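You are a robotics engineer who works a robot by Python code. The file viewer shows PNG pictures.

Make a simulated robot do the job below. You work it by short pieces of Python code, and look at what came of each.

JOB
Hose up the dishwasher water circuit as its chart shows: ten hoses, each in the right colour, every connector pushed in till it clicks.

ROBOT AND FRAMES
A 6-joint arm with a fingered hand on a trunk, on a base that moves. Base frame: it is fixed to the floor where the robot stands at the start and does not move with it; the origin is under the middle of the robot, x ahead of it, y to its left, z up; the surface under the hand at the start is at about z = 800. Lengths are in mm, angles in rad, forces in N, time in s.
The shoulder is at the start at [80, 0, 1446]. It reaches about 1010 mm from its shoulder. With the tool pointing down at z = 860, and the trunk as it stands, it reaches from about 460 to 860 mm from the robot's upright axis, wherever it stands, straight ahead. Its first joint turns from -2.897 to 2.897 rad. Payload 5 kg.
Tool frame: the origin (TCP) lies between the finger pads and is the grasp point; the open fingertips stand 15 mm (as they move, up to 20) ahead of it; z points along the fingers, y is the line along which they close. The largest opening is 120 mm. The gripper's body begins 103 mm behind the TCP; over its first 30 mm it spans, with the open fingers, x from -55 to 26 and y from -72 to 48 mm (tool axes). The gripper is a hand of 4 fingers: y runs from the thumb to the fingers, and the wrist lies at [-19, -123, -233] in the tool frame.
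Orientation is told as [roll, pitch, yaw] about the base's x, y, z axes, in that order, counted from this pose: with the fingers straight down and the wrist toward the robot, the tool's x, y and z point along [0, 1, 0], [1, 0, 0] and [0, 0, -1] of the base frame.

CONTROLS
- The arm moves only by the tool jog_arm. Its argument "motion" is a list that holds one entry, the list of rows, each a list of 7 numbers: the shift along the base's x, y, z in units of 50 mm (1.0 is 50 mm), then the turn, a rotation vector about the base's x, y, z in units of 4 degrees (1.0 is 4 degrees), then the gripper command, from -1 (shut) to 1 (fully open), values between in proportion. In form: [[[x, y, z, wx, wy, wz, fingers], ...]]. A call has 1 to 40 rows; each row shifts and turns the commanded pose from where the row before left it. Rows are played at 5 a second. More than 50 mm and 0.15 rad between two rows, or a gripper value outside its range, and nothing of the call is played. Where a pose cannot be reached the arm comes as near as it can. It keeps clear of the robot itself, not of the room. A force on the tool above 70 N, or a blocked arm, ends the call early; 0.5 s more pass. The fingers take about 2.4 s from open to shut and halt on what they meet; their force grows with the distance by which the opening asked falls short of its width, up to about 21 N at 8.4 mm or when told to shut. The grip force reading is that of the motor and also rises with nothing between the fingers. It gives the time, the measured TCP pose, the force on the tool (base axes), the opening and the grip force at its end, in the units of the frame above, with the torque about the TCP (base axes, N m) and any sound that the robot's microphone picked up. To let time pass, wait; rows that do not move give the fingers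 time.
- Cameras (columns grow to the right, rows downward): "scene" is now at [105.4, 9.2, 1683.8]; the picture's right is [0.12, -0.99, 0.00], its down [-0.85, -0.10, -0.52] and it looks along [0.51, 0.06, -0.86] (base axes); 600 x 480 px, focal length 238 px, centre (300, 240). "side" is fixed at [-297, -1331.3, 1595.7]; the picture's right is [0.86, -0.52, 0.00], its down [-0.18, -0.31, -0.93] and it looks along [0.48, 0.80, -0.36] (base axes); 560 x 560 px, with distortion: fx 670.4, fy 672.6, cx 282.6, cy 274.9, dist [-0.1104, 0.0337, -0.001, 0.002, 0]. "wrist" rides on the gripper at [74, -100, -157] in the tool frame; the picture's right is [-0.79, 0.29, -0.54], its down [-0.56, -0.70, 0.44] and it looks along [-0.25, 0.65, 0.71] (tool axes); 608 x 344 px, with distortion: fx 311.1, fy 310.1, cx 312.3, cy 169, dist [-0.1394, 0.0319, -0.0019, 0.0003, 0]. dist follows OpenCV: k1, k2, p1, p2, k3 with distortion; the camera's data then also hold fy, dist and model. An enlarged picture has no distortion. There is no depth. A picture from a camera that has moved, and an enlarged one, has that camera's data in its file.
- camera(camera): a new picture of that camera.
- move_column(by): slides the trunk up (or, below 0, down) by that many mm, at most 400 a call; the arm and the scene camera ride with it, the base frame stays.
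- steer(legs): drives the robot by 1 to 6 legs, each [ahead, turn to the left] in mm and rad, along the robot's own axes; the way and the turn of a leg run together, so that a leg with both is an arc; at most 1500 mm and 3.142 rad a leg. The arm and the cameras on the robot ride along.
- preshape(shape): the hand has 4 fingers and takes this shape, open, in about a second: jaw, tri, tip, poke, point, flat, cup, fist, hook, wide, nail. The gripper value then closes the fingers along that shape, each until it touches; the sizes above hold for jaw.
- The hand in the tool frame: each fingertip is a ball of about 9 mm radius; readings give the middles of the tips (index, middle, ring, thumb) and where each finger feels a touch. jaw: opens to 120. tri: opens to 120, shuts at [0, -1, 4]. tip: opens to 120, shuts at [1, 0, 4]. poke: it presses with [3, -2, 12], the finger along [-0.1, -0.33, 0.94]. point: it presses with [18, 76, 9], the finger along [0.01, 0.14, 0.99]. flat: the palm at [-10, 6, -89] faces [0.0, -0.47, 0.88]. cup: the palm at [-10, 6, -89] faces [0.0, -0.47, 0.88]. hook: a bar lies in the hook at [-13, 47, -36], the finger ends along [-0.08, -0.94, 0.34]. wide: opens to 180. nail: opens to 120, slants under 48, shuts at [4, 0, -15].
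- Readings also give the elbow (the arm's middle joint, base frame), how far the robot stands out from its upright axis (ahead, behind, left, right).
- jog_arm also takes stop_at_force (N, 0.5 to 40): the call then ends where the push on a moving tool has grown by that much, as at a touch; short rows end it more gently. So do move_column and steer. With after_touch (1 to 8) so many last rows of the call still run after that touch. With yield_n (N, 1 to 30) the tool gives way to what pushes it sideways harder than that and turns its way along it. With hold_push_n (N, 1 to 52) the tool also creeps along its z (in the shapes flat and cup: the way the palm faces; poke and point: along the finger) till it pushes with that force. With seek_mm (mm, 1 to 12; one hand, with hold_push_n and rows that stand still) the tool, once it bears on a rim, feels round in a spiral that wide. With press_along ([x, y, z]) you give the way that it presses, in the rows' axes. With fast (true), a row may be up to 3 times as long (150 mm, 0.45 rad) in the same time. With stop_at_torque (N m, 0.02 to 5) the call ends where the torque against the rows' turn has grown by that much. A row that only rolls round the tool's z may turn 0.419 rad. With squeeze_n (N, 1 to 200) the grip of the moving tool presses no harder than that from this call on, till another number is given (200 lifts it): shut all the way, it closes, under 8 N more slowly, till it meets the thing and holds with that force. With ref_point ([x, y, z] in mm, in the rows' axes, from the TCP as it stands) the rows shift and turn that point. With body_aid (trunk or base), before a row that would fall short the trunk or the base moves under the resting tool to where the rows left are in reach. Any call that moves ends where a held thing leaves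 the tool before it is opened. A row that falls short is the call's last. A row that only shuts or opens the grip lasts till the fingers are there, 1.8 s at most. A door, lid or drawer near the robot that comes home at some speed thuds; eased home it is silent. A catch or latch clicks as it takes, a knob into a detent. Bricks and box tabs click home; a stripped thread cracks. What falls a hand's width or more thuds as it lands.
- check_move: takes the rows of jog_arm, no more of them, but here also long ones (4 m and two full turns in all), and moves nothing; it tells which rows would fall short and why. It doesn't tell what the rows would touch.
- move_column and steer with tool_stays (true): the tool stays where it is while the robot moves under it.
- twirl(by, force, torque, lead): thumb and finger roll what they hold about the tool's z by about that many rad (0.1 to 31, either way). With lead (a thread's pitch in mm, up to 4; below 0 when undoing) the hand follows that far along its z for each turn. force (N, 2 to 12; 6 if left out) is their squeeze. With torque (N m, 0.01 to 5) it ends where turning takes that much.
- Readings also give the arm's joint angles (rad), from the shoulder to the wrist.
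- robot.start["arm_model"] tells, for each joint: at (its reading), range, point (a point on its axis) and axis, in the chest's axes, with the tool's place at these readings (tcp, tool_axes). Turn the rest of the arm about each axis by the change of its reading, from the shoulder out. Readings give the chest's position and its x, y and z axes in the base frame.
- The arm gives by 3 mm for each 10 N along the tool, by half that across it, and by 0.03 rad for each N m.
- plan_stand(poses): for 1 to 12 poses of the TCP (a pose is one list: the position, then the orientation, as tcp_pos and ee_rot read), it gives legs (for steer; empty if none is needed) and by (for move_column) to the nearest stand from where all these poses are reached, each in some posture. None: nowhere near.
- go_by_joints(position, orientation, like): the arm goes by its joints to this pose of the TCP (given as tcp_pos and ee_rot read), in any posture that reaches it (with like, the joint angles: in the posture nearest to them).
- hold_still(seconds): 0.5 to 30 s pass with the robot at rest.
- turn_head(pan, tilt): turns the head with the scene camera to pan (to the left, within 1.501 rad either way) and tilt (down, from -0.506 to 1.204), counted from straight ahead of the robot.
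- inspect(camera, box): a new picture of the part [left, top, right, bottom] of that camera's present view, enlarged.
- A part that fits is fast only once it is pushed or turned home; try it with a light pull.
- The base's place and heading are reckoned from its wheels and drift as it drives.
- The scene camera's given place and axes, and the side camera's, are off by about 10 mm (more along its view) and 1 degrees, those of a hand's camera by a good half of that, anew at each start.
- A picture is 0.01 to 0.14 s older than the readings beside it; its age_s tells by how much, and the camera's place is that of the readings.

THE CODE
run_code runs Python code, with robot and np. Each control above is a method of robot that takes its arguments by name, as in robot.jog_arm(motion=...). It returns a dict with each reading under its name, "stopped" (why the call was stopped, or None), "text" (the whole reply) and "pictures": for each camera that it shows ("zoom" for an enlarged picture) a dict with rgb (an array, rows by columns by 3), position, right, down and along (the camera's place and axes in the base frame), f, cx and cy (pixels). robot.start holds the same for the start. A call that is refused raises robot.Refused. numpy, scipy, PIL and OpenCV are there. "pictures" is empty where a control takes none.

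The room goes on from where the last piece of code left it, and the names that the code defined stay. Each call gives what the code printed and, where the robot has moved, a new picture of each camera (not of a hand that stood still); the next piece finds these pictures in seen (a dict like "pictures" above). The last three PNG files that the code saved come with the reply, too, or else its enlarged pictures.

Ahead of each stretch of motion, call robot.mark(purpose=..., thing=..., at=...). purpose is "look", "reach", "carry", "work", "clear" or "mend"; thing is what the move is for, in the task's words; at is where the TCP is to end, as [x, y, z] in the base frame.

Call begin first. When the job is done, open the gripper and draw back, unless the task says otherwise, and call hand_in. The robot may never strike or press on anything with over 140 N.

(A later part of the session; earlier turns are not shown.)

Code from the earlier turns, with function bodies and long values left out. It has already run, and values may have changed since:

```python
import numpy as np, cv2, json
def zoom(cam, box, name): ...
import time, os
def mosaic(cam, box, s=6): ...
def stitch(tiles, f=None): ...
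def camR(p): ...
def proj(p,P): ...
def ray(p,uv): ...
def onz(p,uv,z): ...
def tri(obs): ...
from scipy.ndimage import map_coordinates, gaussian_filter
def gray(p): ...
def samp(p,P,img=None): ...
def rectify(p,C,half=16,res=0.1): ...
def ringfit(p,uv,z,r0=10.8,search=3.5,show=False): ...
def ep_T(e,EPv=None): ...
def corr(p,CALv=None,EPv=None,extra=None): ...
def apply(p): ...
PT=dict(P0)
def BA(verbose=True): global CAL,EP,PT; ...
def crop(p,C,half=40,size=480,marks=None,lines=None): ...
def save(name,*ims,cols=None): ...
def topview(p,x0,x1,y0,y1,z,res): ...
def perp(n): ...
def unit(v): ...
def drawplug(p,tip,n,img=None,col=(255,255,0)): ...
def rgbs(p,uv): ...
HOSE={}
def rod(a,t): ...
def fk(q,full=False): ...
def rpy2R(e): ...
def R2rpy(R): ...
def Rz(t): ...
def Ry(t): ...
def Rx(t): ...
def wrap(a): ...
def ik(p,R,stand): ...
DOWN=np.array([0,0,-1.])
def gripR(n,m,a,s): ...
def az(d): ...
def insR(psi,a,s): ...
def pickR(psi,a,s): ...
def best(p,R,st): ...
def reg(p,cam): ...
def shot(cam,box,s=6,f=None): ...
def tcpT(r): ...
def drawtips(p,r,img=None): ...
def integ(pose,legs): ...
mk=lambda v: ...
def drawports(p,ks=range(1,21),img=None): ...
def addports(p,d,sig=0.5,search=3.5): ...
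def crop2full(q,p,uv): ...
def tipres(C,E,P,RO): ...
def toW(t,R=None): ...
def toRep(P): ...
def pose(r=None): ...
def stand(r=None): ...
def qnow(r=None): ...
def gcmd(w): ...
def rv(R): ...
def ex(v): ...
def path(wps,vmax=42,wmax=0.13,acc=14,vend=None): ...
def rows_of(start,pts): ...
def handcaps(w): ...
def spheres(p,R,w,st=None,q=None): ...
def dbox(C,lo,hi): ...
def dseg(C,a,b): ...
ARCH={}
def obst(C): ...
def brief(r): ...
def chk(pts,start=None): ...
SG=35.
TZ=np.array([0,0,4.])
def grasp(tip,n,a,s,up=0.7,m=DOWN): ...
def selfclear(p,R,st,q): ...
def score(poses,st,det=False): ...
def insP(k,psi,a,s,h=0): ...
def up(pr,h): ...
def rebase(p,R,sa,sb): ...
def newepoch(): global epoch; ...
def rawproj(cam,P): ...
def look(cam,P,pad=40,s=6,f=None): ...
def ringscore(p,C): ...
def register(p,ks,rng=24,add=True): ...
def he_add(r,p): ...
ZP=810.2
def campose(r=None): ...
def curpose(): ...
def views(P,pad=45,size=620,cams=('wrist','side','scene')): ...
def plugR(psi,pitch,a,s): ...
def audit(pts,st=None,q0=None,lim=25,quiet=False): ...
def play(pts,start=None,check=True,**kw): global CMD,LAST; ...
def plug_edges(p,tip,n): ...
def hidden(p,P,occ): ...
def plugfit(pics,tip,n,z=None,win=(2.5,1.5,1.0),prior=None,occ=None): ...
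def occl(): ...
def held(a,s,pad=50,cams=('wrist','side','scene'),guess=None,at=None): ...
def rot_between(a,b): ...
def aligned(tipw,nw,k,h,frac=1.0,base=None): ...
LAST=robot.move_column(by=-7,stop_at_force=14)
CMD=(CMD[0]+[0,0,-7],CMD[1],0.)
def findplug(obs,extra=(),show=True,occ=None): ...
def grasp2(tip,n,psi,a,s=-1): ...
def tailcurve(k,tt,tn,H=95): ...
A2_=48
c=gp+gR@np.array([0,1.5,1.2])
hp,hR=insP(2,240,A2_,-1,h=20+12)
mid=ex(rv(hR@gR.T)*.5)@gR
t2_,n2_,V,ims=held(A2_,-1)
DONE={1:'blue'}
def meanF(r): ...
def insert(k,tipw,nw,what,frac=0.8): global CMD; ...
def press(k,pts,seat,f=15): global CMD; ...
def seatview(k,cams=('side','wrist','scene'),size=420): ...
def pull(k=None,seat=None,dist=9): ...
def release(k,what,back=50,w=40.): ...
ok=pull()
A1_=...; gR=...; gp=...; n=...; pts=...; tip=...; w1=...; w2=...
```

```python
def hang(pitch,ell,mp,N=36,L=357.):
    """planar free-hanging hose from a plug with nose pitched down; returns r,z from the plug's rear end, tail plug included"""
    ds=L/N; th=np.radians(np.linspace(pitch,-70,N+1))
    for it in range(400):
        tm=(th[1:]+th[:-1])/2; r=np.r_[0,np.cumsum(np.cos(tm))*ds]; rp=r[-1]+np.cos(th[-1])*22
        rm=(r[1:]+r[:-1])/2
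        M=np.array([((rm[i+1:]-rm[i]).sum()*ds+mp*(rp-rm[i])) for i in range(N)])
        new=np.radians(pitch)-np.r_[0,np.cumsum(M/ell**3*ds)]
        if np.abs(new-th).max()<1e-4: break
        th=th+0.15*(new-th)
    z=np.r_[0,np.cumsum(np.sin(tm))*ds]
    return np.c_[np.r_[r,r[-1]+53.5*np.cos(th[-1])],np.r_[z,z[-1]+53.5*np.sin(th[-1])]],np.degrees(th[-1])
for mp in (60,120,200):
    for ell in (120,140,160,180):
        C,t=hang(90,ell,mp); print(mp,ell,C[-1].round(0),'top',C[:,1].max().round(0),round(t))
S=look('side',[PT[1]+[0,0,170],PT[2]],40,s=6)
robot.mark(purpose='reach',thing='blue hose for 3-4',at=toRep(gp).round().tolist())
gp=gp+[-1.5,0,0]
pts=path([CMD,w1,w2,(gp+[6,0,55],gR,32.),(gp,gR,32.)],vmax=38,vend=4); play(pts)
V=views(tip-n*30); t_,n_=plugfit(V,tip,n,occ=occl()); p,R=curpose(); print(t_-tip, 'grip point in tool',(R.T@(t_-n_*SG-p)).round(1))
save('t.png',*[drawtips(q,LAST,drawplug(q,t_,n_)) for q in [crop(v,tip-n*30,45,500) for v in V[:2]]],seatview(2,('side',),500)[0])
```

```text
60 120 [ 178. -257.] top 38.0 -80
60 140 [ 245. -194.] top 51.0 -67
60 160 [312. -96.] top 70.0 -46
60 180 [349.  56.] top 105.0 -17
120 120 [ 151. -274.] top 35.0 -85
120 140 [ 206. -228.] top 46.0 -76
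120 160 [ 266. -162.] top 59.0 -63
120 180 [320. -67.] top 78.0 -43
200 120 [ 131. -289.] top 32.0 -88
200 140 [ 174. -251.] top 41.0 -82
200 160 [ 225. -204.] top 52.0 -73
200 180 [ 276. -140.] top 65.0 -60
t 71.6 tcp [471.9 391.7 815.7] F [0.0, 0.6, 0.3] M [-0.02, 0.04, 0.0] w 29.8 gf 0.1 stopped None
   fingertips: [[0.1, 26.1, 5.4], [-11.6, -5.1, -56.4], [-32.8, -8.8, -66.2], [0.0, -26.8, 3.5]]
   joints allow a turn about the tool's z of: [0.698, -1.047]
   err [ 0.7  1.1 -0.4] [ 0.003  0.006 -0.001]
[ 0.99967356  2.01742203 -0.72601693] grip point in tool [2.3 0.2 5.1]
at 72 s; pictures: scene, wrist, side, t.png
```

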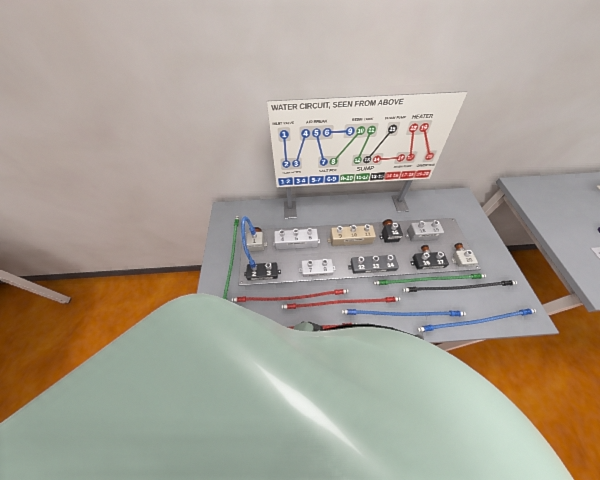

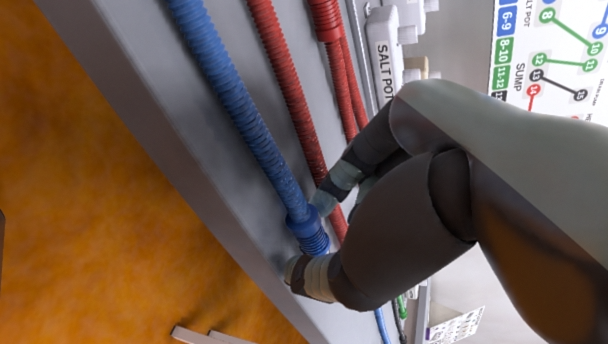

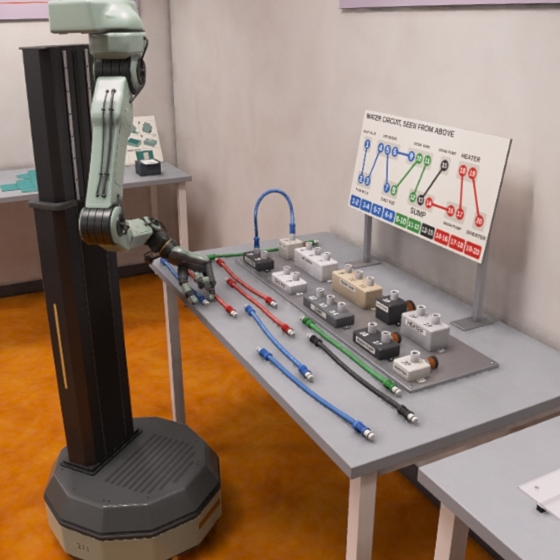

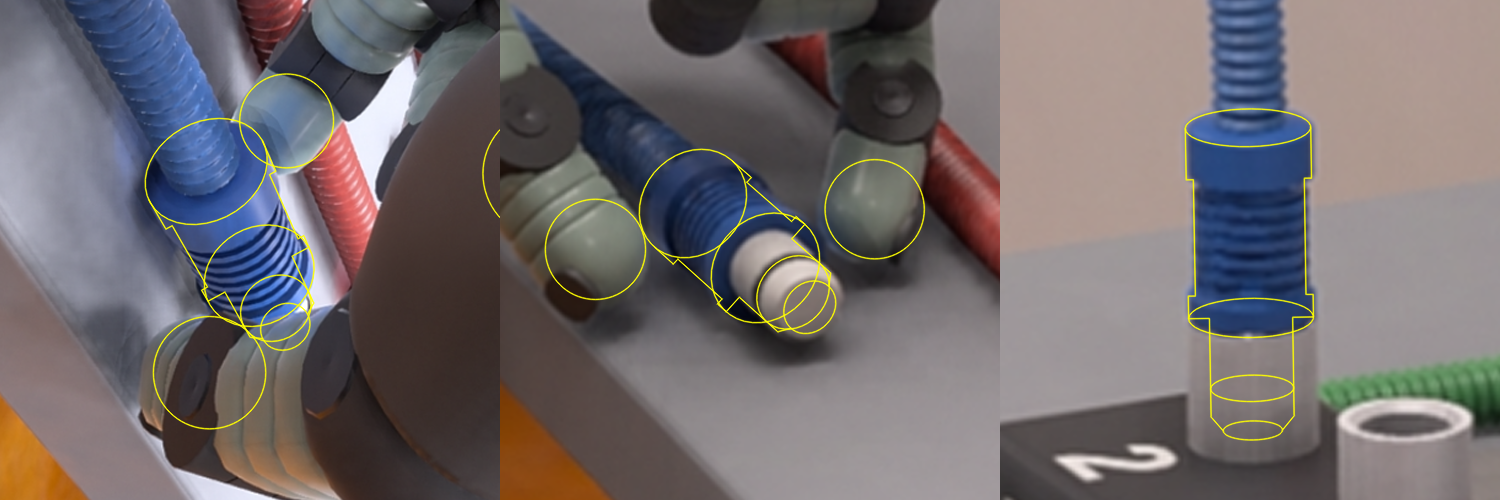

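```python
ELL,MP=162,130
HT={p_:hang(p_,ELL,MP)[0] for p_ in range(-10,101,10)}
def hang3(p,R,a,s=-1):
    n=R@np.array([s*np.sin(np.radians(a)),0,np.cos(np.radians(a))]); rear=p+R@TZ-n*(53.5-SG)
    th=np.degrees(np.arcsin(np.clip(-n[2],-1,1))); u=unit(-n*[1,1,0]+1e-9); i=int(np.clip(th//10*10,-10,90)); f=(th-i)/10
    C=HT[i]*(1-f)+HT[i+10]*f; return rear+np.outer(C[:,0],u)+np.outer(C[:,1],[0,0,1])
def leanR(th,tau,psi,a,s=-1):
    t=np.radians(th); n=az(tau+180)*np.cos(t)+DOWN*np.sin(t); return ex(rot_between(DOWN,n))@insR(psi,a,s)
def tipP(k,R,a,h,s=-1):
    n=R@np.array([s*np.sin(np.radians(a)),0,np.cos(np.radians(a))]); return PT[k]+[0,0,h]-n*SG-R@TZ
def arch(k1,k2):
    a=PT[k1]+[0,0,33.5]; b=PT[k2]+[0,0,33.5]; t=np.linspace(0,1,14)[:,None]
    for H in range(60,400,3):
        C=(1-t)**3*a+3*(1-t)**2*t*(a+[0,0,H-(a[2]-b[2])/2])+3*(1-t)*t**2*(b+[0,0,H+(a[2]-b[2])/2])+t**3*b
        if np.linalg.norm(np.diff(C,axis=0),axis=1).sum()>356: break
    return np.vstack([PT[k1],C,PT[k2]])
ARCH['1-2']=arch(1,2)
def tails(pts,a,step=2):
    for i in list(range(0,len(pts)-1,step))+[len(pts)-1]:
        C=hang3(*pts[i][:2],a); o=obst(C); k=min((k for k in o if k!='table'),key=lambda k:o[k].min())
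        print(i,pts[i][0].round(0),'tail',C[-1].round(0),k,round(o[k].min()-7))
def grip():
    play([(CMD[0],CMD[1],0.)],check=False); return LAST['gripper_width']
grip()
PS1=268
hR=leanR(83,176,PS1,A1_); hp=tipP(4,hR,A1_,14)
W=[CMD,(gp+[8,4,35],leanR(2,86,PS1-2,A1_),0.),(np.array([570,425,905.]),leanR(8,96,PS1,A1_),0.),(np.array([710,420,1010.]),leanR(42,120,PS1,A1_),0.),(np.array([840,440,1025.]),leanR(70,160,PS1,A1_),0.),(hp+[-4,-3,35],leanR(80,176,PS1,A1_),0.),(hp,hR,0.)]
pts=path(W,vmax=30,wmax=.1,vend=4); audit(pts,lim=50); tails(pts,A1_); chk(pts)
```

```text
t 73.1 tcp [472.7 394.3 821.1] F [-1.3, 2.0, 14.9] M [0.03, -0.12, -0.01] w 10.2 gf 21.2 stopped None
   mean force: [0.84, -0.84, 5.74]
   fingertips: [[9.6, 8.8, 4.5], [-11.1, -3.6, -62.7], [-33.4, -8.1, -71.5], [-7.9, -18.5, 2.2]]
   touch: [[9.9, 5.6, 8.8], -, -, [-3.1, -12.6, 2.5]]
   joints allow a turn about the tool's z of: [0.698, -1.047]
   err [2.9 2.7 5.5] [ 0.005 -0.005 -0.001]
rows 27 min margin 0.23 at 9 max dq 0.26 q end [-0.64  0.31  1.26  1.05 -1.09 -0.31]
{'table': (12.2, 'thumb', 0), 'ports': (36.5, 'thumb', 26), 'column': (1.4, 'upper', 9)}
0 [471. 391. 824.] tail [486. 579. 478.] board 226
2 [495. 402. 868.] tail [502. 595. 527.] board 207
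4 [546. 421. 892.] tail [535. 618. 556.] board 171
6 [595. 425. 924.] tail [564. 628. 599.] board 139
8 [633. 423. 959.] tail [578. 635. 651.] board 124
10 [665. 421. 987.] tail [584. 637. 698.] board 119
12 [ 700.  420. 1007.] tail [588. 633. 739.] board 116
14 [ 740.  421. 1016.] tail [593. 622. 768.] board 111
16 [ 777.  427. 1021.] tail [590. 599. 795.] board 116
18 [ 819.  435. 1025.] tail [589. 553. 819.] blk2 118
20 [ 870.  452. 1013.] tail [616. 515. 828.] blk2 91
22 [898. 466. 983.] tail [636. 491. 811.] blk2 68
24 [903. 469. 956.] tail [640. 485. 790.] board 52
26 [903. 470. 944.] tail [640. 491. 781.] board 47
would fall short: row 10, 11, 12, 13, 14, 15, 16, 17, 18, 19, 20, 21 (row 10: the arm would meet the robot's body; short by 23.0 mm and 0.105 rad; another posture of the arm reaches the last pose; with body_aid the robot looks for a place from which the rows are in reach)
fingertips at the last pose, as now bent (base frame): [[903.0, 492.0, 951.0], [885.0, 424.0, 978.0], [882.0, 404.0, 967.0], [877.0, 479.0, 936.0]]
at 73 s; pictures: scene, wrist, side
```

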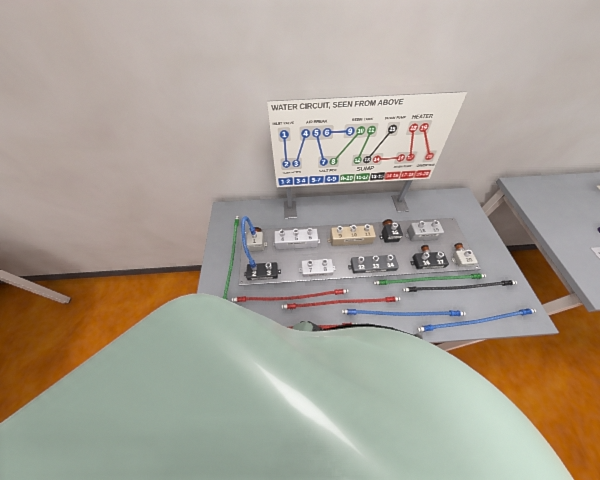

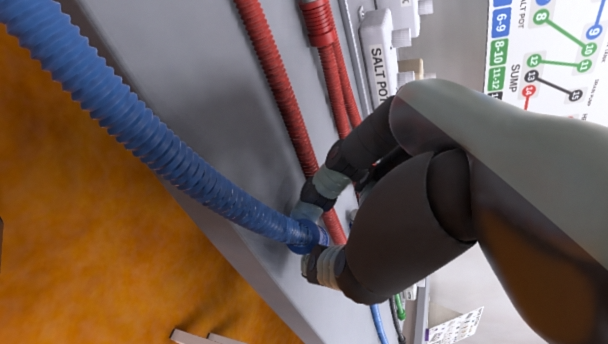

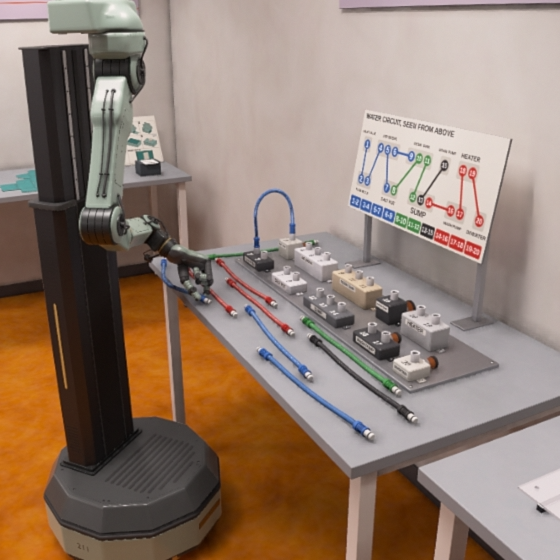

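```python
LAST=robot.hold_still(seconds=0.5); brief(LAST)
V=views(tip-n*30,60)
save('t.png',*[drawtips(q,LAST) for q in [crop(v,tip-n*30,60,700) for v in V[:2]]])
```

```text
t 73.9 tcp [472.6 394.3 821. ] F [-0.4, 1.8, 14.2] M [0.03, -0.16, 0.03] w 9.6 gf 20.9 stopped None
   mean force: [-0.15, 2.65, 14.09]
   fingertips: [[9.6, 8.8, 4.5], [-12.0, -3.2, -68.9], [-32.7, -4.9, -77.0], [-7.6, -17.7, 1.7]]
   touch: [[9.7, 5.5, 9.2], -, -, [-3.0, -13.3, 2.4]]
at 74 s; pictures: scene, wrist, side, t.png
```

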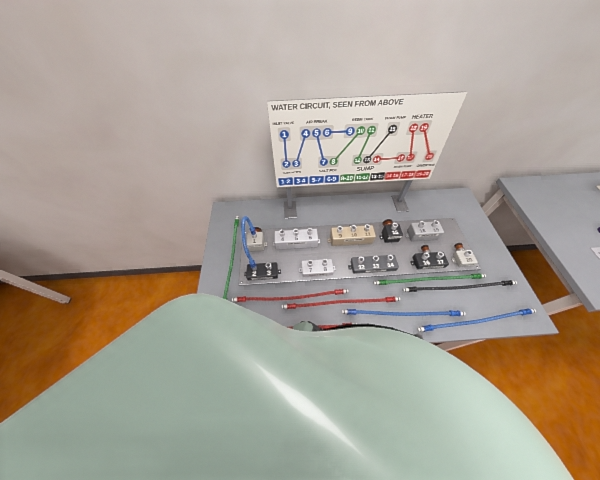

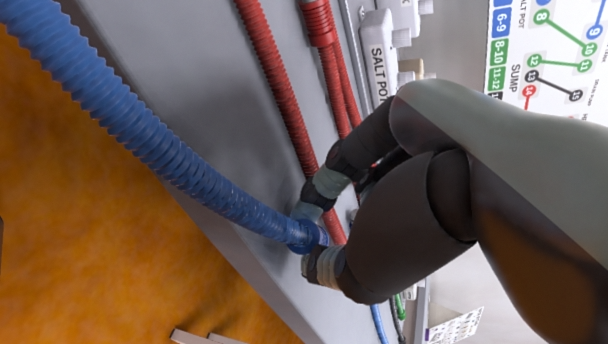

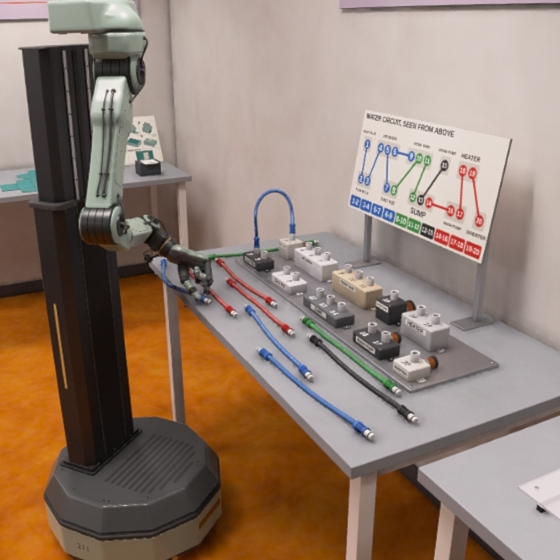

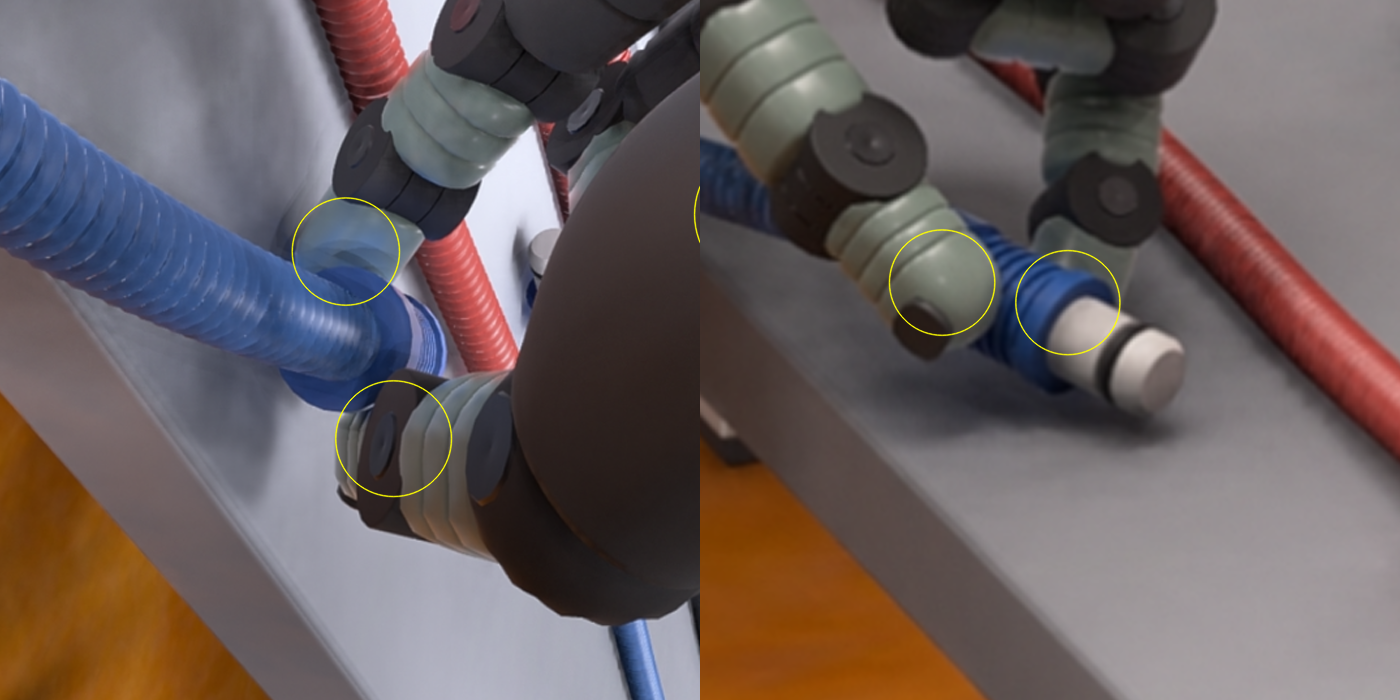

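```python
robot.mark(purpose='mend',thing='grip on the blue hose for 3-4',at=toRep(CMD[0]).round().tolist())
play([(CMD[0],CMD[1],0.),(CMD[0]+[0,0,3],CMD[1],0.)]+[(CMD[0]+[0,0,3],CMD[1],0.)]*3,check=False,squeeze_n=9)
t2_,n2_,V,ims=held(A1_,-1,cams=('wrist','side')); save('t.png',*[drawtips(q,LAST) for q in [crop(v,tip-n*30,50,560) for v in V[:2]]],*ims,cols=2)
```

```text
t 75.4 tcp [470.7 391.6 818.9] F [-0.6, 0.1, 0.1] M [-0.02, 0.03, 0.02] w 9.6 gf 9.2 stopped None
   mean force: [0.07, -0.16, -0.2]
   fingertips: [[2.9, 11.5, 4.5], [-12.0, -3.2, -68.9], [-32.7, -4.9, -77.0], [-7.8, -20.3, 3.6]]
   touch: [[0.1, 4.4, 4.9], -, -, [-4.8, -13.7, 3.6]]
   joints allow a turn about the tool's z of: [0.698, -1.047]
   err [0.6 0.5 0.3] [0.006 0.005 0.   ]
plug in tool [-19.8   5.1  26.7] [-0.68   0.156  0.717] a=43.5 world [473.5 358.7 811. ] [ 0.078 -0.99  -0.119]
at 75 s; pictures: scene, wrist, side, t.png
```

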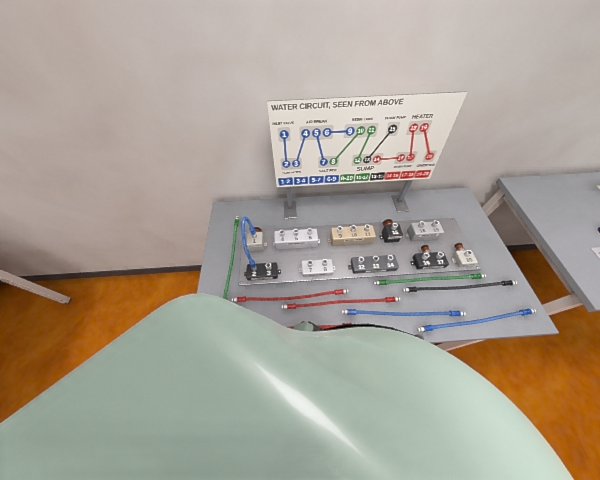

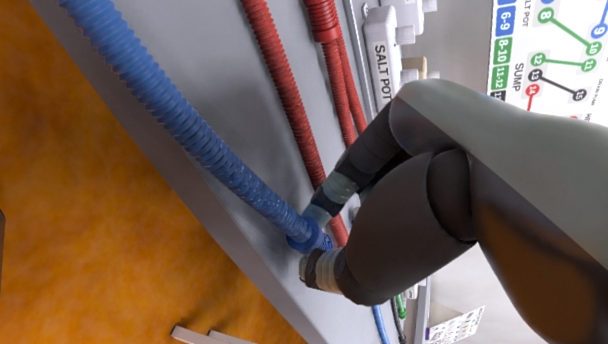

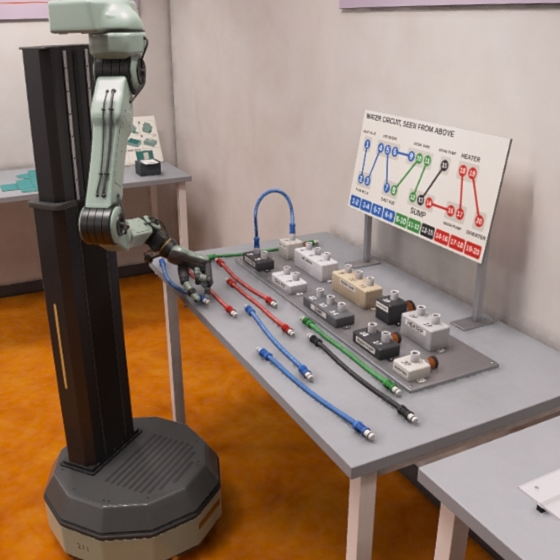

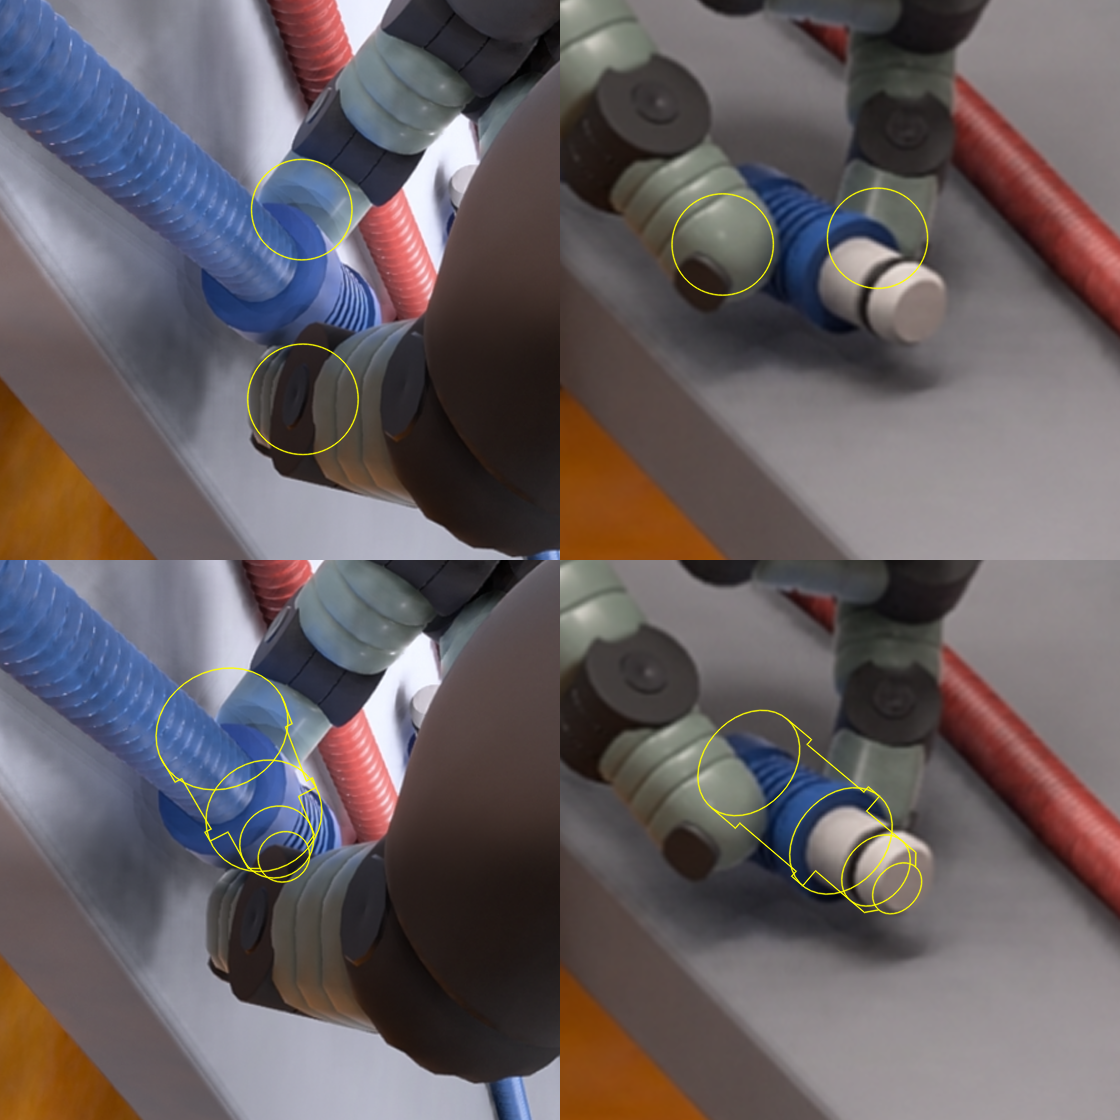

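```python
c=CMD[0]+[0,0,-2.5]
play([(c,CMD[1],0.)],check=False); play([(c,CMD[1],34.)],check=False)
V=views(tip-n*30,55); t_,n_=plugfit(V[:2],tip,n,win=(5,3,2,1),occ=occl()); p,R=curpose(); print(t_,n_, 'grip point in tool',(R.T@(t_-n_*SG-p)).round(1))
save('t.png',*[drawtips(q,LAST,drawplug(q,t_,n_)) for q in [crop(v,tip-n*30,50,560) for v in V[:2]]])
```

```text
t 75.9 tcp [471.6 390.9 816.8] F [-0.6, -0.8, 1.5] M [-0.01, -0.02, -0.04] w 9.7 gf 8.7 stopped None
   fingertips: [[2.9, 11.5, 4.5], [-12.0, -3.2, -68.9], [-32.7, -4.9, -77.0], [-7.8, -20.3, 3.6]]
   touch: [[1.2, 4.8, 5.8], -, -, [-5.2, -13.4, 4.4]]
   joints allow a turn about the tool's z of: [0.698, -1.047]
   err [ 1.2  0.6 -0.1] [ 0.005  0.003 -0.   ]
t 77.9 tcp [471.5 390.8 816.5] F [-0.4, -0.3, 1.0] M [0.02, -0.02, 0.0] w 36.3 gf 0.1 stopped None
   mean force: [-0.16, -0.27, 0.7]
   fingertips: [[0.9, 27.2, 5.0], [-10.5, -3.7, -55.5], [-32.4, -8.4, -66.3], [0.3, -28.7, 2.7]]
   joints allow a turn about the tool's z of: [0.698, -1.047]
   err [ 1.1  0.5 -0.4] [ 0.006  0.004 -0.   ]
[469.5944454  356.17974038 807.23442697] [ 0.09090036 -0.97555585 -0.20006977] grip point in tool [-0.2 -5.1  2. ]
at 78 s; pictures: scene, wrist, side, t.png
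```

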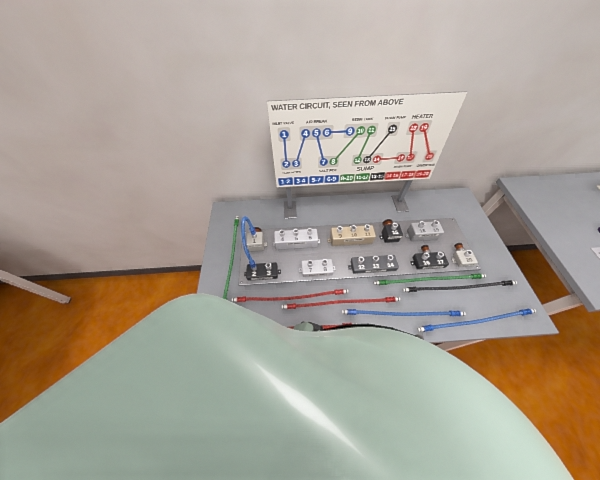

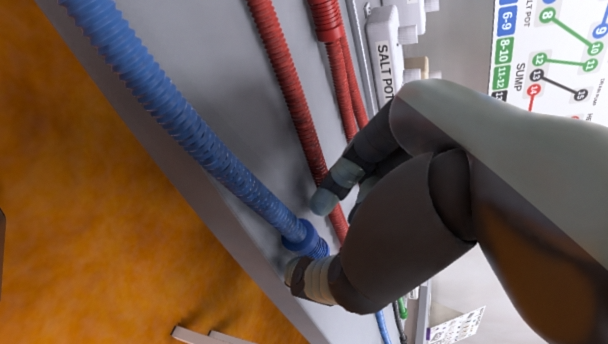

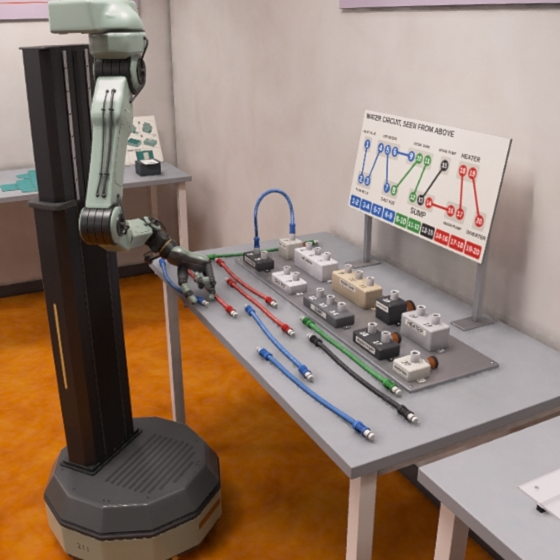

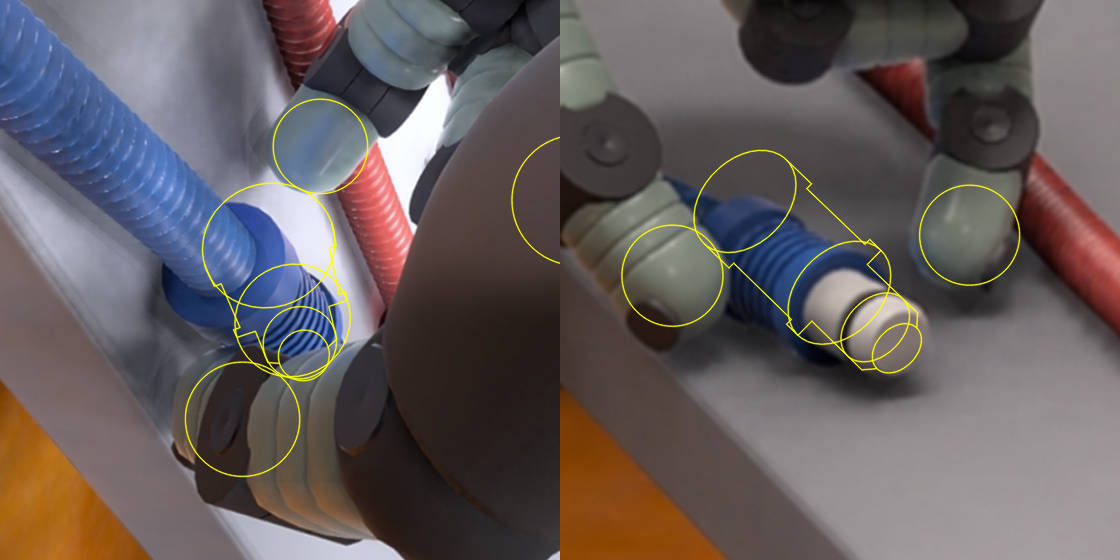

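```python
def colmask(p,col):
    key='m'+col
    if key not in p:
        im=p['rgb'].astype(np.float32); r,g,b=im[...,0],im[...,1],im[...,2]; s=r+g+b+15
        m={'blue':((b-r)/s-0.13)/0.10,'red':((r-np.maximum(g,b))/s-0.13)/0.10,'green':((g-np.maximum(r,b))/s-0.05)/0.06,'black':(75-im.max(2))/20}[col]
        p[key]=gaussian_filter(np.clip(m,0,1),1)
    return p[key]
def smooth(p,mmpx,sig):
    key='s%.1f'%sig
    if key not in p: p[key]=gaussian_filter(p['rgb'].astype(np.float32),(sig*mmpx*.5,sig*mmpx*.5,0))
    return p[key]
def candscore(pics,T,N,col,sig,occ):
    tot=np.zeros(len(T))
    for p in pics:
        v=T-N*27-p['position']; dist=np.linalg.norm(v,axis=1).mean(); v/=np.linalg.norm(v,axis=1)[:,None]
        side=np.cross(N,v); side/=np.linalg.norm(side,axis=1)[:,None]+1e-9; front=np.cross(N,side); front*=-np.sign((front*v).sum(1))[:,None]
        mmpx=p['f']/dist; im=smooth(p,mmpx,sig); M=colmask(p,col); H,Wd=M.shape
        def pts3(L): L=np.array(L,float); return T[:,None]-N[:,None]*L[None,:,0:1]+side[:,None]*L[None,:,1:2]+front[:,None]*L[None,:,2:3]
        def get(img,P):
            uv=proj(p,P.reshape(-1,3)); return img[np.clip(uv[:,1].astype(int),0,H-1),np.clip(uv[:,0].astype(int),0,Wd-1)].reshape(P.shape[:2]+img.shape[2:])
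        def vis(P): return ~hidden(p,P[0],occ)
        E=[(s,g*7,g) for s in (4,11,14,17) for g in (1,-1)]+[(s,g*10.5,g) for s in (22,46,49,52) for g in (1,-1)]+[(s,g*9.3,g) for s in (28,34,40) for g in (1,-1)]
        Pi=pts3([(s,x-g*sig,0) for s,x,g in E]); Po=pts3([(s,x+g*sig,0) for s,x,g in E]); w=vis(Pi)
        tot+=(np.tanh(np.linalg.norm(get(im,Pi)-get(im,Po),axis=2)/45)*w).sum(1)*0.6
        body=np.array([s>20 for s,x,g in E]); tot+=((get(M,Pi)-get(M,Po))*(w&body)).sum(1)*0.6
        Pb=pts3([(s,x,np.sqrt(r*r-x*x)) for s,r in ((22,10.4),(30,9.3),(38,9.3),(47,10.4),(52,10.4)) for x in (-6,0,6)]); tot+=(get(M,Pb)*vis(Pb)).sum(1)*0.5
        Pr=pts3([(52.8,9.5*np.sin(t),9.5*np.cos(t)) for t in np.linspace(0,6.28,13)[:-1]]); tot+=(get(M,Pr)*vis(Pr)).sum(1)*0.5
        Ph=pts3([(60,g*9.5,0) for g in (1,-1)]+[(57,g*9.5,0) for g in (1,-1)]); tot-=(get(M,Ph)*vis(Ph)).sum(1)*0.6*(np.abs((N*v).sum(1))<0.6)
        O=lambda s:pts3([(s,x,np.sqrt(49-x*x)) for x in (-4.5,-1.5,1.5,4.5)]); g_=im.mean(2); a=get(g_,O(7.5)); w=vis(O(7.5))&vis(O(12))
        b=np.minimum(get(g_,O(3.8)),get(g_,O(12))); tot+=(np.tanh((b-a)/(b+20)*3)*w).sum(1)*1.5
        tot-=(get(M,O(14))*vis(O(14))).sum(1)*0.8
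    return tot
RNG=np.random.default_rng(0)
def plugsearch(pics,tip,n,col,dp=5.,da=0.2,z=None,occ=None,pivot=SG,it=7,M=1500):
    c=tip-n*pivot; a,b=perp(n); mu=np.zeros(5); sd=np.array([dp,dp,dp,da,da]); sd0=sd.copy()
    for i in range(it):
        X=mu+RNG.normal(size=(M,5))*sd; X[0]=mu
        N=n+X[:,3:4]*a+X[:,4:5]*b; C=c+X[:,:3]
        if z is not None: N[:,2]=0; C[:,2]=z
        N/=np.linalg.norm(N,axis=1)[:,None]; T=C+N*pivot
        s=candscore(pics,T,N,col,1.6 if i<it-3 else 0.9,occ)-0.25*((X/sd0)**2).sum(1)
        e=np.argsort(-s)[:(40 if i<it-1 else 8)]; mu=X[e].mean(0); sd=np.maximum(X[e].std(0)*1.15,sd0*0.05)
    t_,n_=T[e].mean(0),unit(N[e].mean(0))
    t2,n2=plugfit(pics,t_,n_,z=z,win=(1.2,0.8),occ=occ)
    return t2,n2
t0=time.time(); t_,n_=plugsearch(V[:2],tip,n,'blue',z=ZP,occ=occl()); print(time.time()-t0,t_,n_,'grip point in tool',(R.T@(t_-n_*SG-p)).round(1))
save('t.png',*[drawtips(q,LAST,drawplug(q,t_,n_)) for q in [crop(v,tip-n*30,50,560) for v in V[:2]]])
```

```text
2.0273330211639404 [468.7099952  353.23702389 809.66095548] [ 1.25673340e-01 -9.92071677e-01 -9.13882910e-06] grip point in tool [ 0.8 -7.   7.2]
at 78 s; pictures: t.png
```

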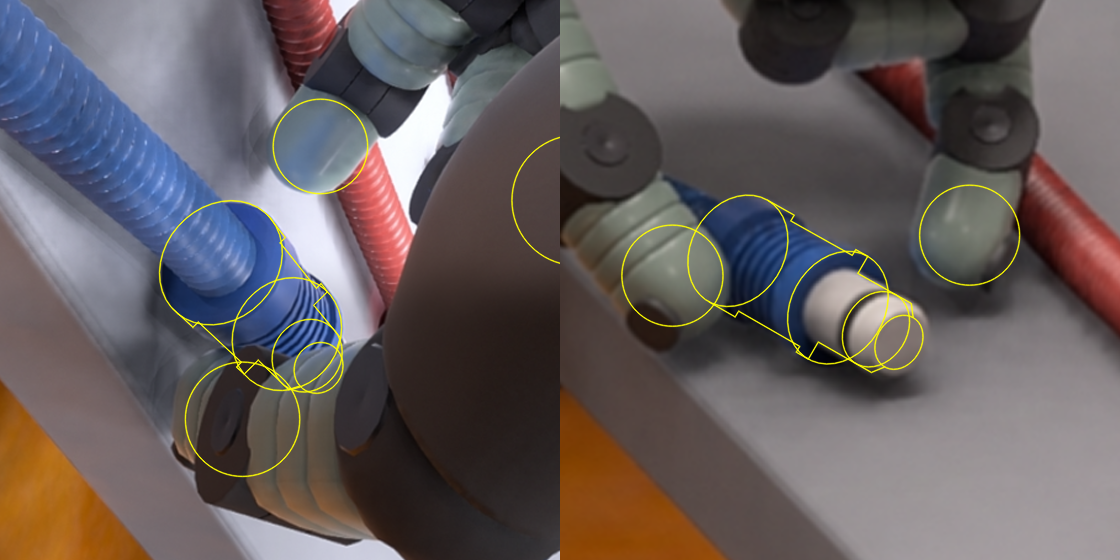

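```python
tip,n=t_+[0,0,.3],n_
gp,gR=grasp(tip,n,A1_,-1,up=1.6); p,R=curpose(); gp=gp-(p-CMD[0])*[1,1,0]
pts=path([CMD,(gp,gR,34.)],vmax=6,wmax=.07); audit(pts,lim=30); play(pts)
def grip(f=9):
    play([(CMD[0],CMD[1],0.)],check=False,squeeze_n=f); ft=np.array(LAST['fingertips']); print('shear',(ft[0]-ft[3]).round(1)); return ft[0]-ft[3]
grip()
def held(a,s,col,pad=50,cams=('wrist','side','scene'),guess=None,dp=3.,da=0.15):
    p,R=curpose(); NT=np.array([s*np.sin(np.radians(a)),0,np.cos(np.radians(a))]); n_=R@NT
    ft=np.array(LAST['fingertips']); t_=p+R@((ft[0]+ft[3])/2)+n_*SG
    if guess is not None: t_=p+R@guess[0]; n_=R@guess[1]
    c=t_-n_*20; V=views(c,pad+5,cams=cams)
    t2_,n2_=plugsearch(V,t_,n_,col,dp,da,occ=occl()); nt=R.T@n2_
    print('plug in tool',(R.T@(t2_-p)).round(1),nt.round(3),'a=%.1f'%np.degrees(np.arctan2(s*nt[0],nt[2])),'grip pt',(R.T@(t2_-n2_*SG-p)).round(1),'world',t2_.round(1),n2_.round(3))
    return t2_,n2_,V,[drawports(q,img=drawplug(q,t2_,n2_)) for q in [crop(v,c,pad,500) for v in V]]
t2_,n2_,V,ims=held(A1_,-1,'blue',cams=('wrist','side')); save('t.png',*ims)
```

```text
rows 4 min margin 0.45 at 3 max dq 0.04 q end [-1.98 -0.7   1.97 -0.93 -1.42  0.88]
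{'table': (2.9, 'index', 3)}
t 79.0 tcp [463.4 391.2 814.4] F [-0.9, -0.2, 0.8] M [-0.01, -0.02, 0.03] w 36.1 gf 0.2 stopped None
   fingertips: [[0.7, 26.0, 5.1], [-10.5, -3.7, -55.5], [-32.4, -8.4, -66.3], [0.3, -26.4, 2.9]]
   touch: [[3.5, 29.1, 16.0], -, -, -]
   joints allow a turn about the tool's z of: [0.873, -0.349]
   err [ 0.5  0.9 -0.7] [ 0.001  0.005 -0.006]
t 80.9 tcp [463.8 390.4 815.7] F [0.9, 0.2, 2.5] M [-0.03, -0.08, 0.01] w 16.1 gf 9.1 stopped None
   mean force: [0.79, -0.15, 2.22]
   fingertips: [[2.4, 16.4, 5.9], [-11.2, -4.8, -62.9], [-32.7, -7.4, -72.0], [0.7, -17.5, 3.4]]
   touch: [[2.5, 11.8, 8.3], -, -, [0.0, -10.0, 2.7]]
   joints allow a turn about the tool's z of: [0.873, -0.349]
   err [1.2 0.5 1. ] [ 0.     0.003 -0.007]
shear [ 1.7 33.9  2.5]
plug in tool [-25.    0.5  29. ] [-0.737  0.047  0.674] a=47.6 grip pt [ 0.8 -1.2  5.5] world [469.  353.  809.4] [ 0.166 -0.985 -0.043]
at 81 s; pictures: scene, wrist, side, t.png
```

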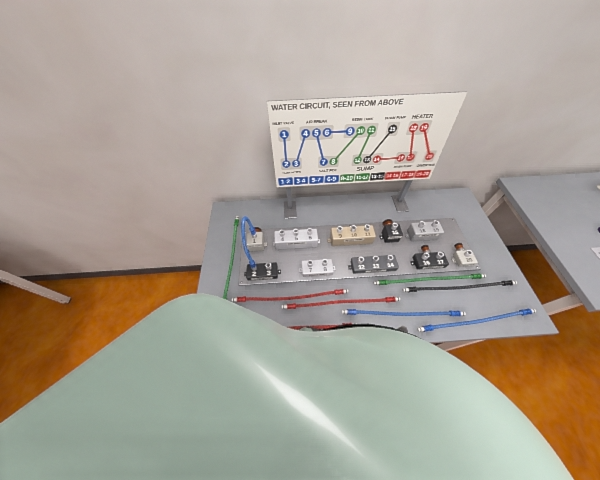

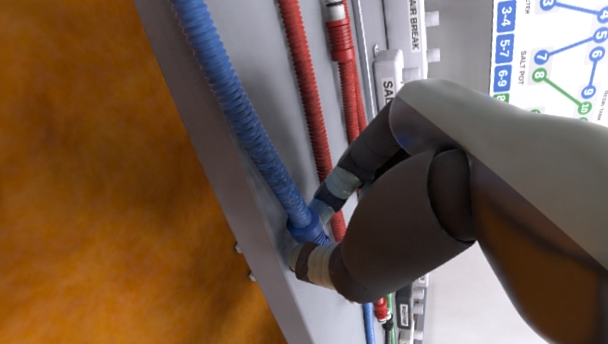

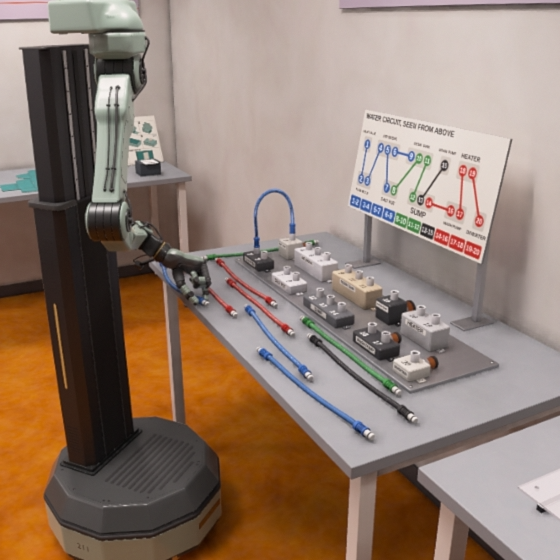

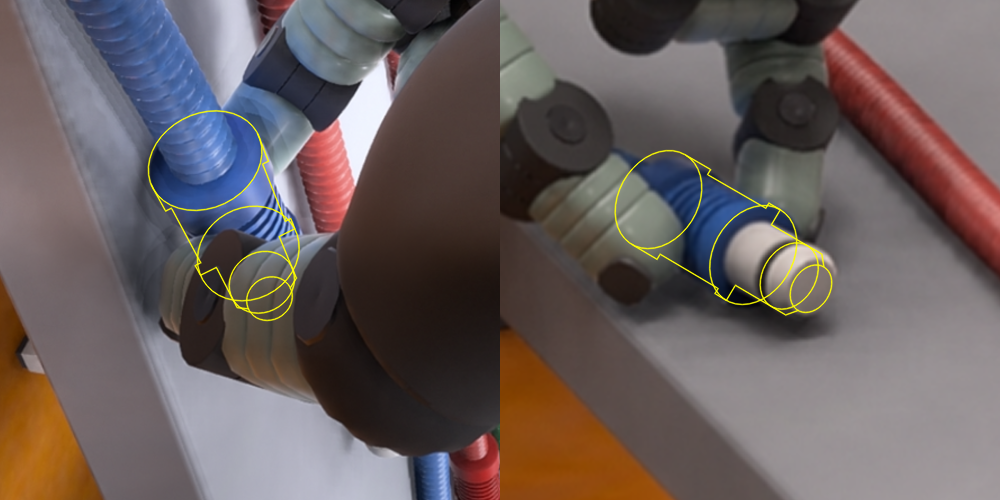

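```python
W=[CMD,(gp+[12,4,35],leanR(1,95,PS1+6,A1_),0.),(np.array([610,425,895.]),leanR(4,100,PS1+4,A1_),0.),(np.array([740,420,990.]),leanR(32,122,PS1,A1_),0.),(np.array([845,440,1025.]),leanR(68,162,PS1,A1_),0.),(hp+[-4,-3,35],leanR(80,178,PS1,A1_),0.),(hp,hR,0.)]
pts=path(W,vmax=30,wmax=.1,vend=4); audit(pts,lim=60)
robot.mark(purpose='carry',thing='blue hose to port 4',at=toRep(hp).round().tolist())
play(pts+[pts[-1]]*2)
t2_,n2_,V,ims=held(A1_,-1,'blue'); print(t2_-PT[4]); save('t.png',*ims)
```

```text
rows 30 min margin 0.36 at 11 max dq 0.24 q end [-0.64  0.31  1.26  1.05 -1.09 -0.31]
{'table': (10.6, 'thumb', 0), 'blk4': (59.0, 'thumb', 29), 'ports': (36.5, 'thumb', 29), 'column': (22.4, 'upper', 11)}
NOT PLAYED: would fall short: row 11, 12, 13, 14, 15, 16, 17, 18, 19, 20, 21, 22 (row 11: the arm would meet the robot's body; short by 8.0 mm and 0.035 rad; another posture of the arm reaches the last pose; with body_aid the robot looks for a place from which the rows are in reach)
fingertips at the last pose, as now bent (base frame): [[911.0, 487.0, 945.0], [884.0, 428.0, 976.0], [882.0, 407.0, 965.0], [877.0, 486.0, 941.0]]
Traceback (most recent call last):
  File "code53", line 5, in <module>
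    play(pts+[pts[-1]]*2)
    ~~~~^^^^^^^^^^^^^^^^^
  File "code29", line 21, in play
    if 'every row is in reach' not in tx: print('NOT PLAYED:',tx); raise RuntimeError('not in reach')
                                                                   ^^^^^^^^^^^^^^^^^^^^^^^^^^^^^^^^^^
RuntimeError: not in reach
at 81 s; pictures: scene, wrist, side
```

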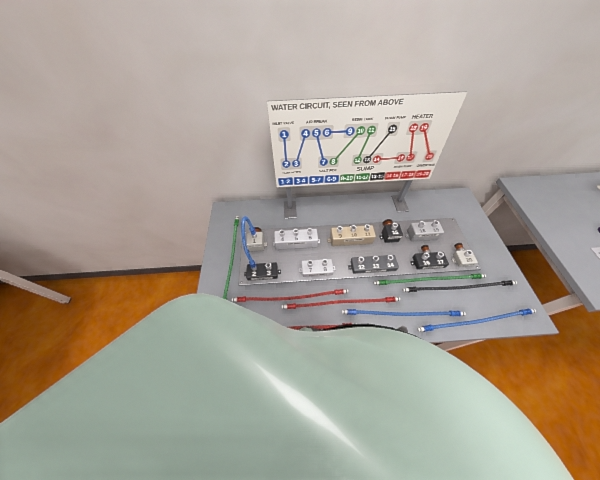

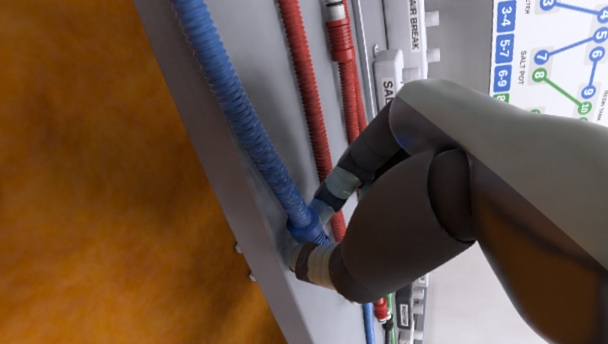

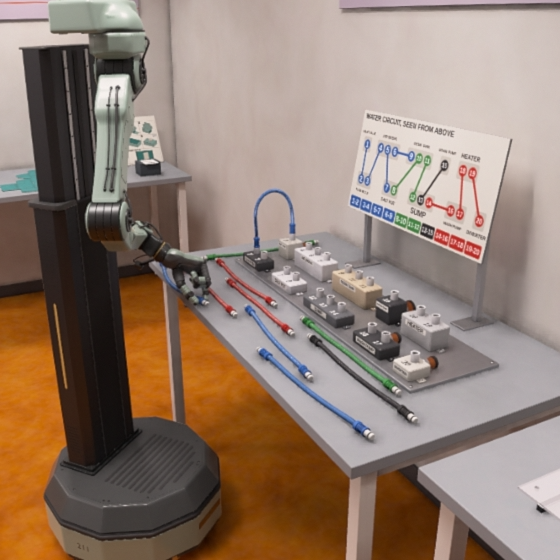

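```python
W=[CMD,(gp+[12,4,35],leanR(1,95,PS1+6,A1_),0.),(np.array([650,425,905.]),leanR(2,102,PS1+6,A1_),0.),(np.array([775,418,990.]),leanR(24,124,PS1+2,A1_),0.),(np.array([855,440,1025.]),leanR(64,162,PS1,A1_),0.),(hp+[-4,-3,35],leanR(80,178,PS1,A1_),0.),(hp,hR,0.)]
pts=path(W,vmax=30,wmax=.1,vend=4); audit(pts,lim=60)
robot.mark(purpose='carry',thing='blue hose to port 4',at=toRep(hp).round().tolist())
play(pts+[pts[-1]]*2)
t2_,n2_,V,ims=held(A1_,-1,'blue'); print(t2_-PT[4]); save('t.png',*ims)
```

```text
rows 32 min margin 0.43 at 11 max dq 0.24 q end [-0.64  0.31  1.26  1.05 -1.09 -0.31]
{'table': (10.7, 'thumb', 0), 'blk4': (59.0, 'thumb', 31), 'ports': (36.5, 'thumb', 31), 'column': (46.0, 'upper', 12)}
t 85.6 tcp [ 816.2  427.2 1017.6] F [-0.5, -0.2, 0.0] M [-0.08, -0.01, -0.03] w 4.2 gf 0.1 stopped stopped in row 22: the held thing left the tool; the commanded pose is now the measured one
   fingertips: [[1.5, 9.6, 4.5], [-12.0, -5.2, -55.5], [-33.0, -9.4, -66.3], [-0.4, -13.3, 3.1]]
   joints allow a turn about the tool's z of: [2.269, -1.92]
   heard: thud
   stopped in row 22: the held thing left the tool; the commanded pose is now the measured one
plug in tool [-30.2  -3.1  24.1] [-0.793  0.043  0.608] a=52.5 grip pt [-2.4 -4.7  2.8] world [835.  406.5 989.6] [ 0.576 -0.518 -0.633]
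[-73.03206949 -66.04217975  96.55480651]
at 86 s; pictures: scene, wrist, side, t.png
```

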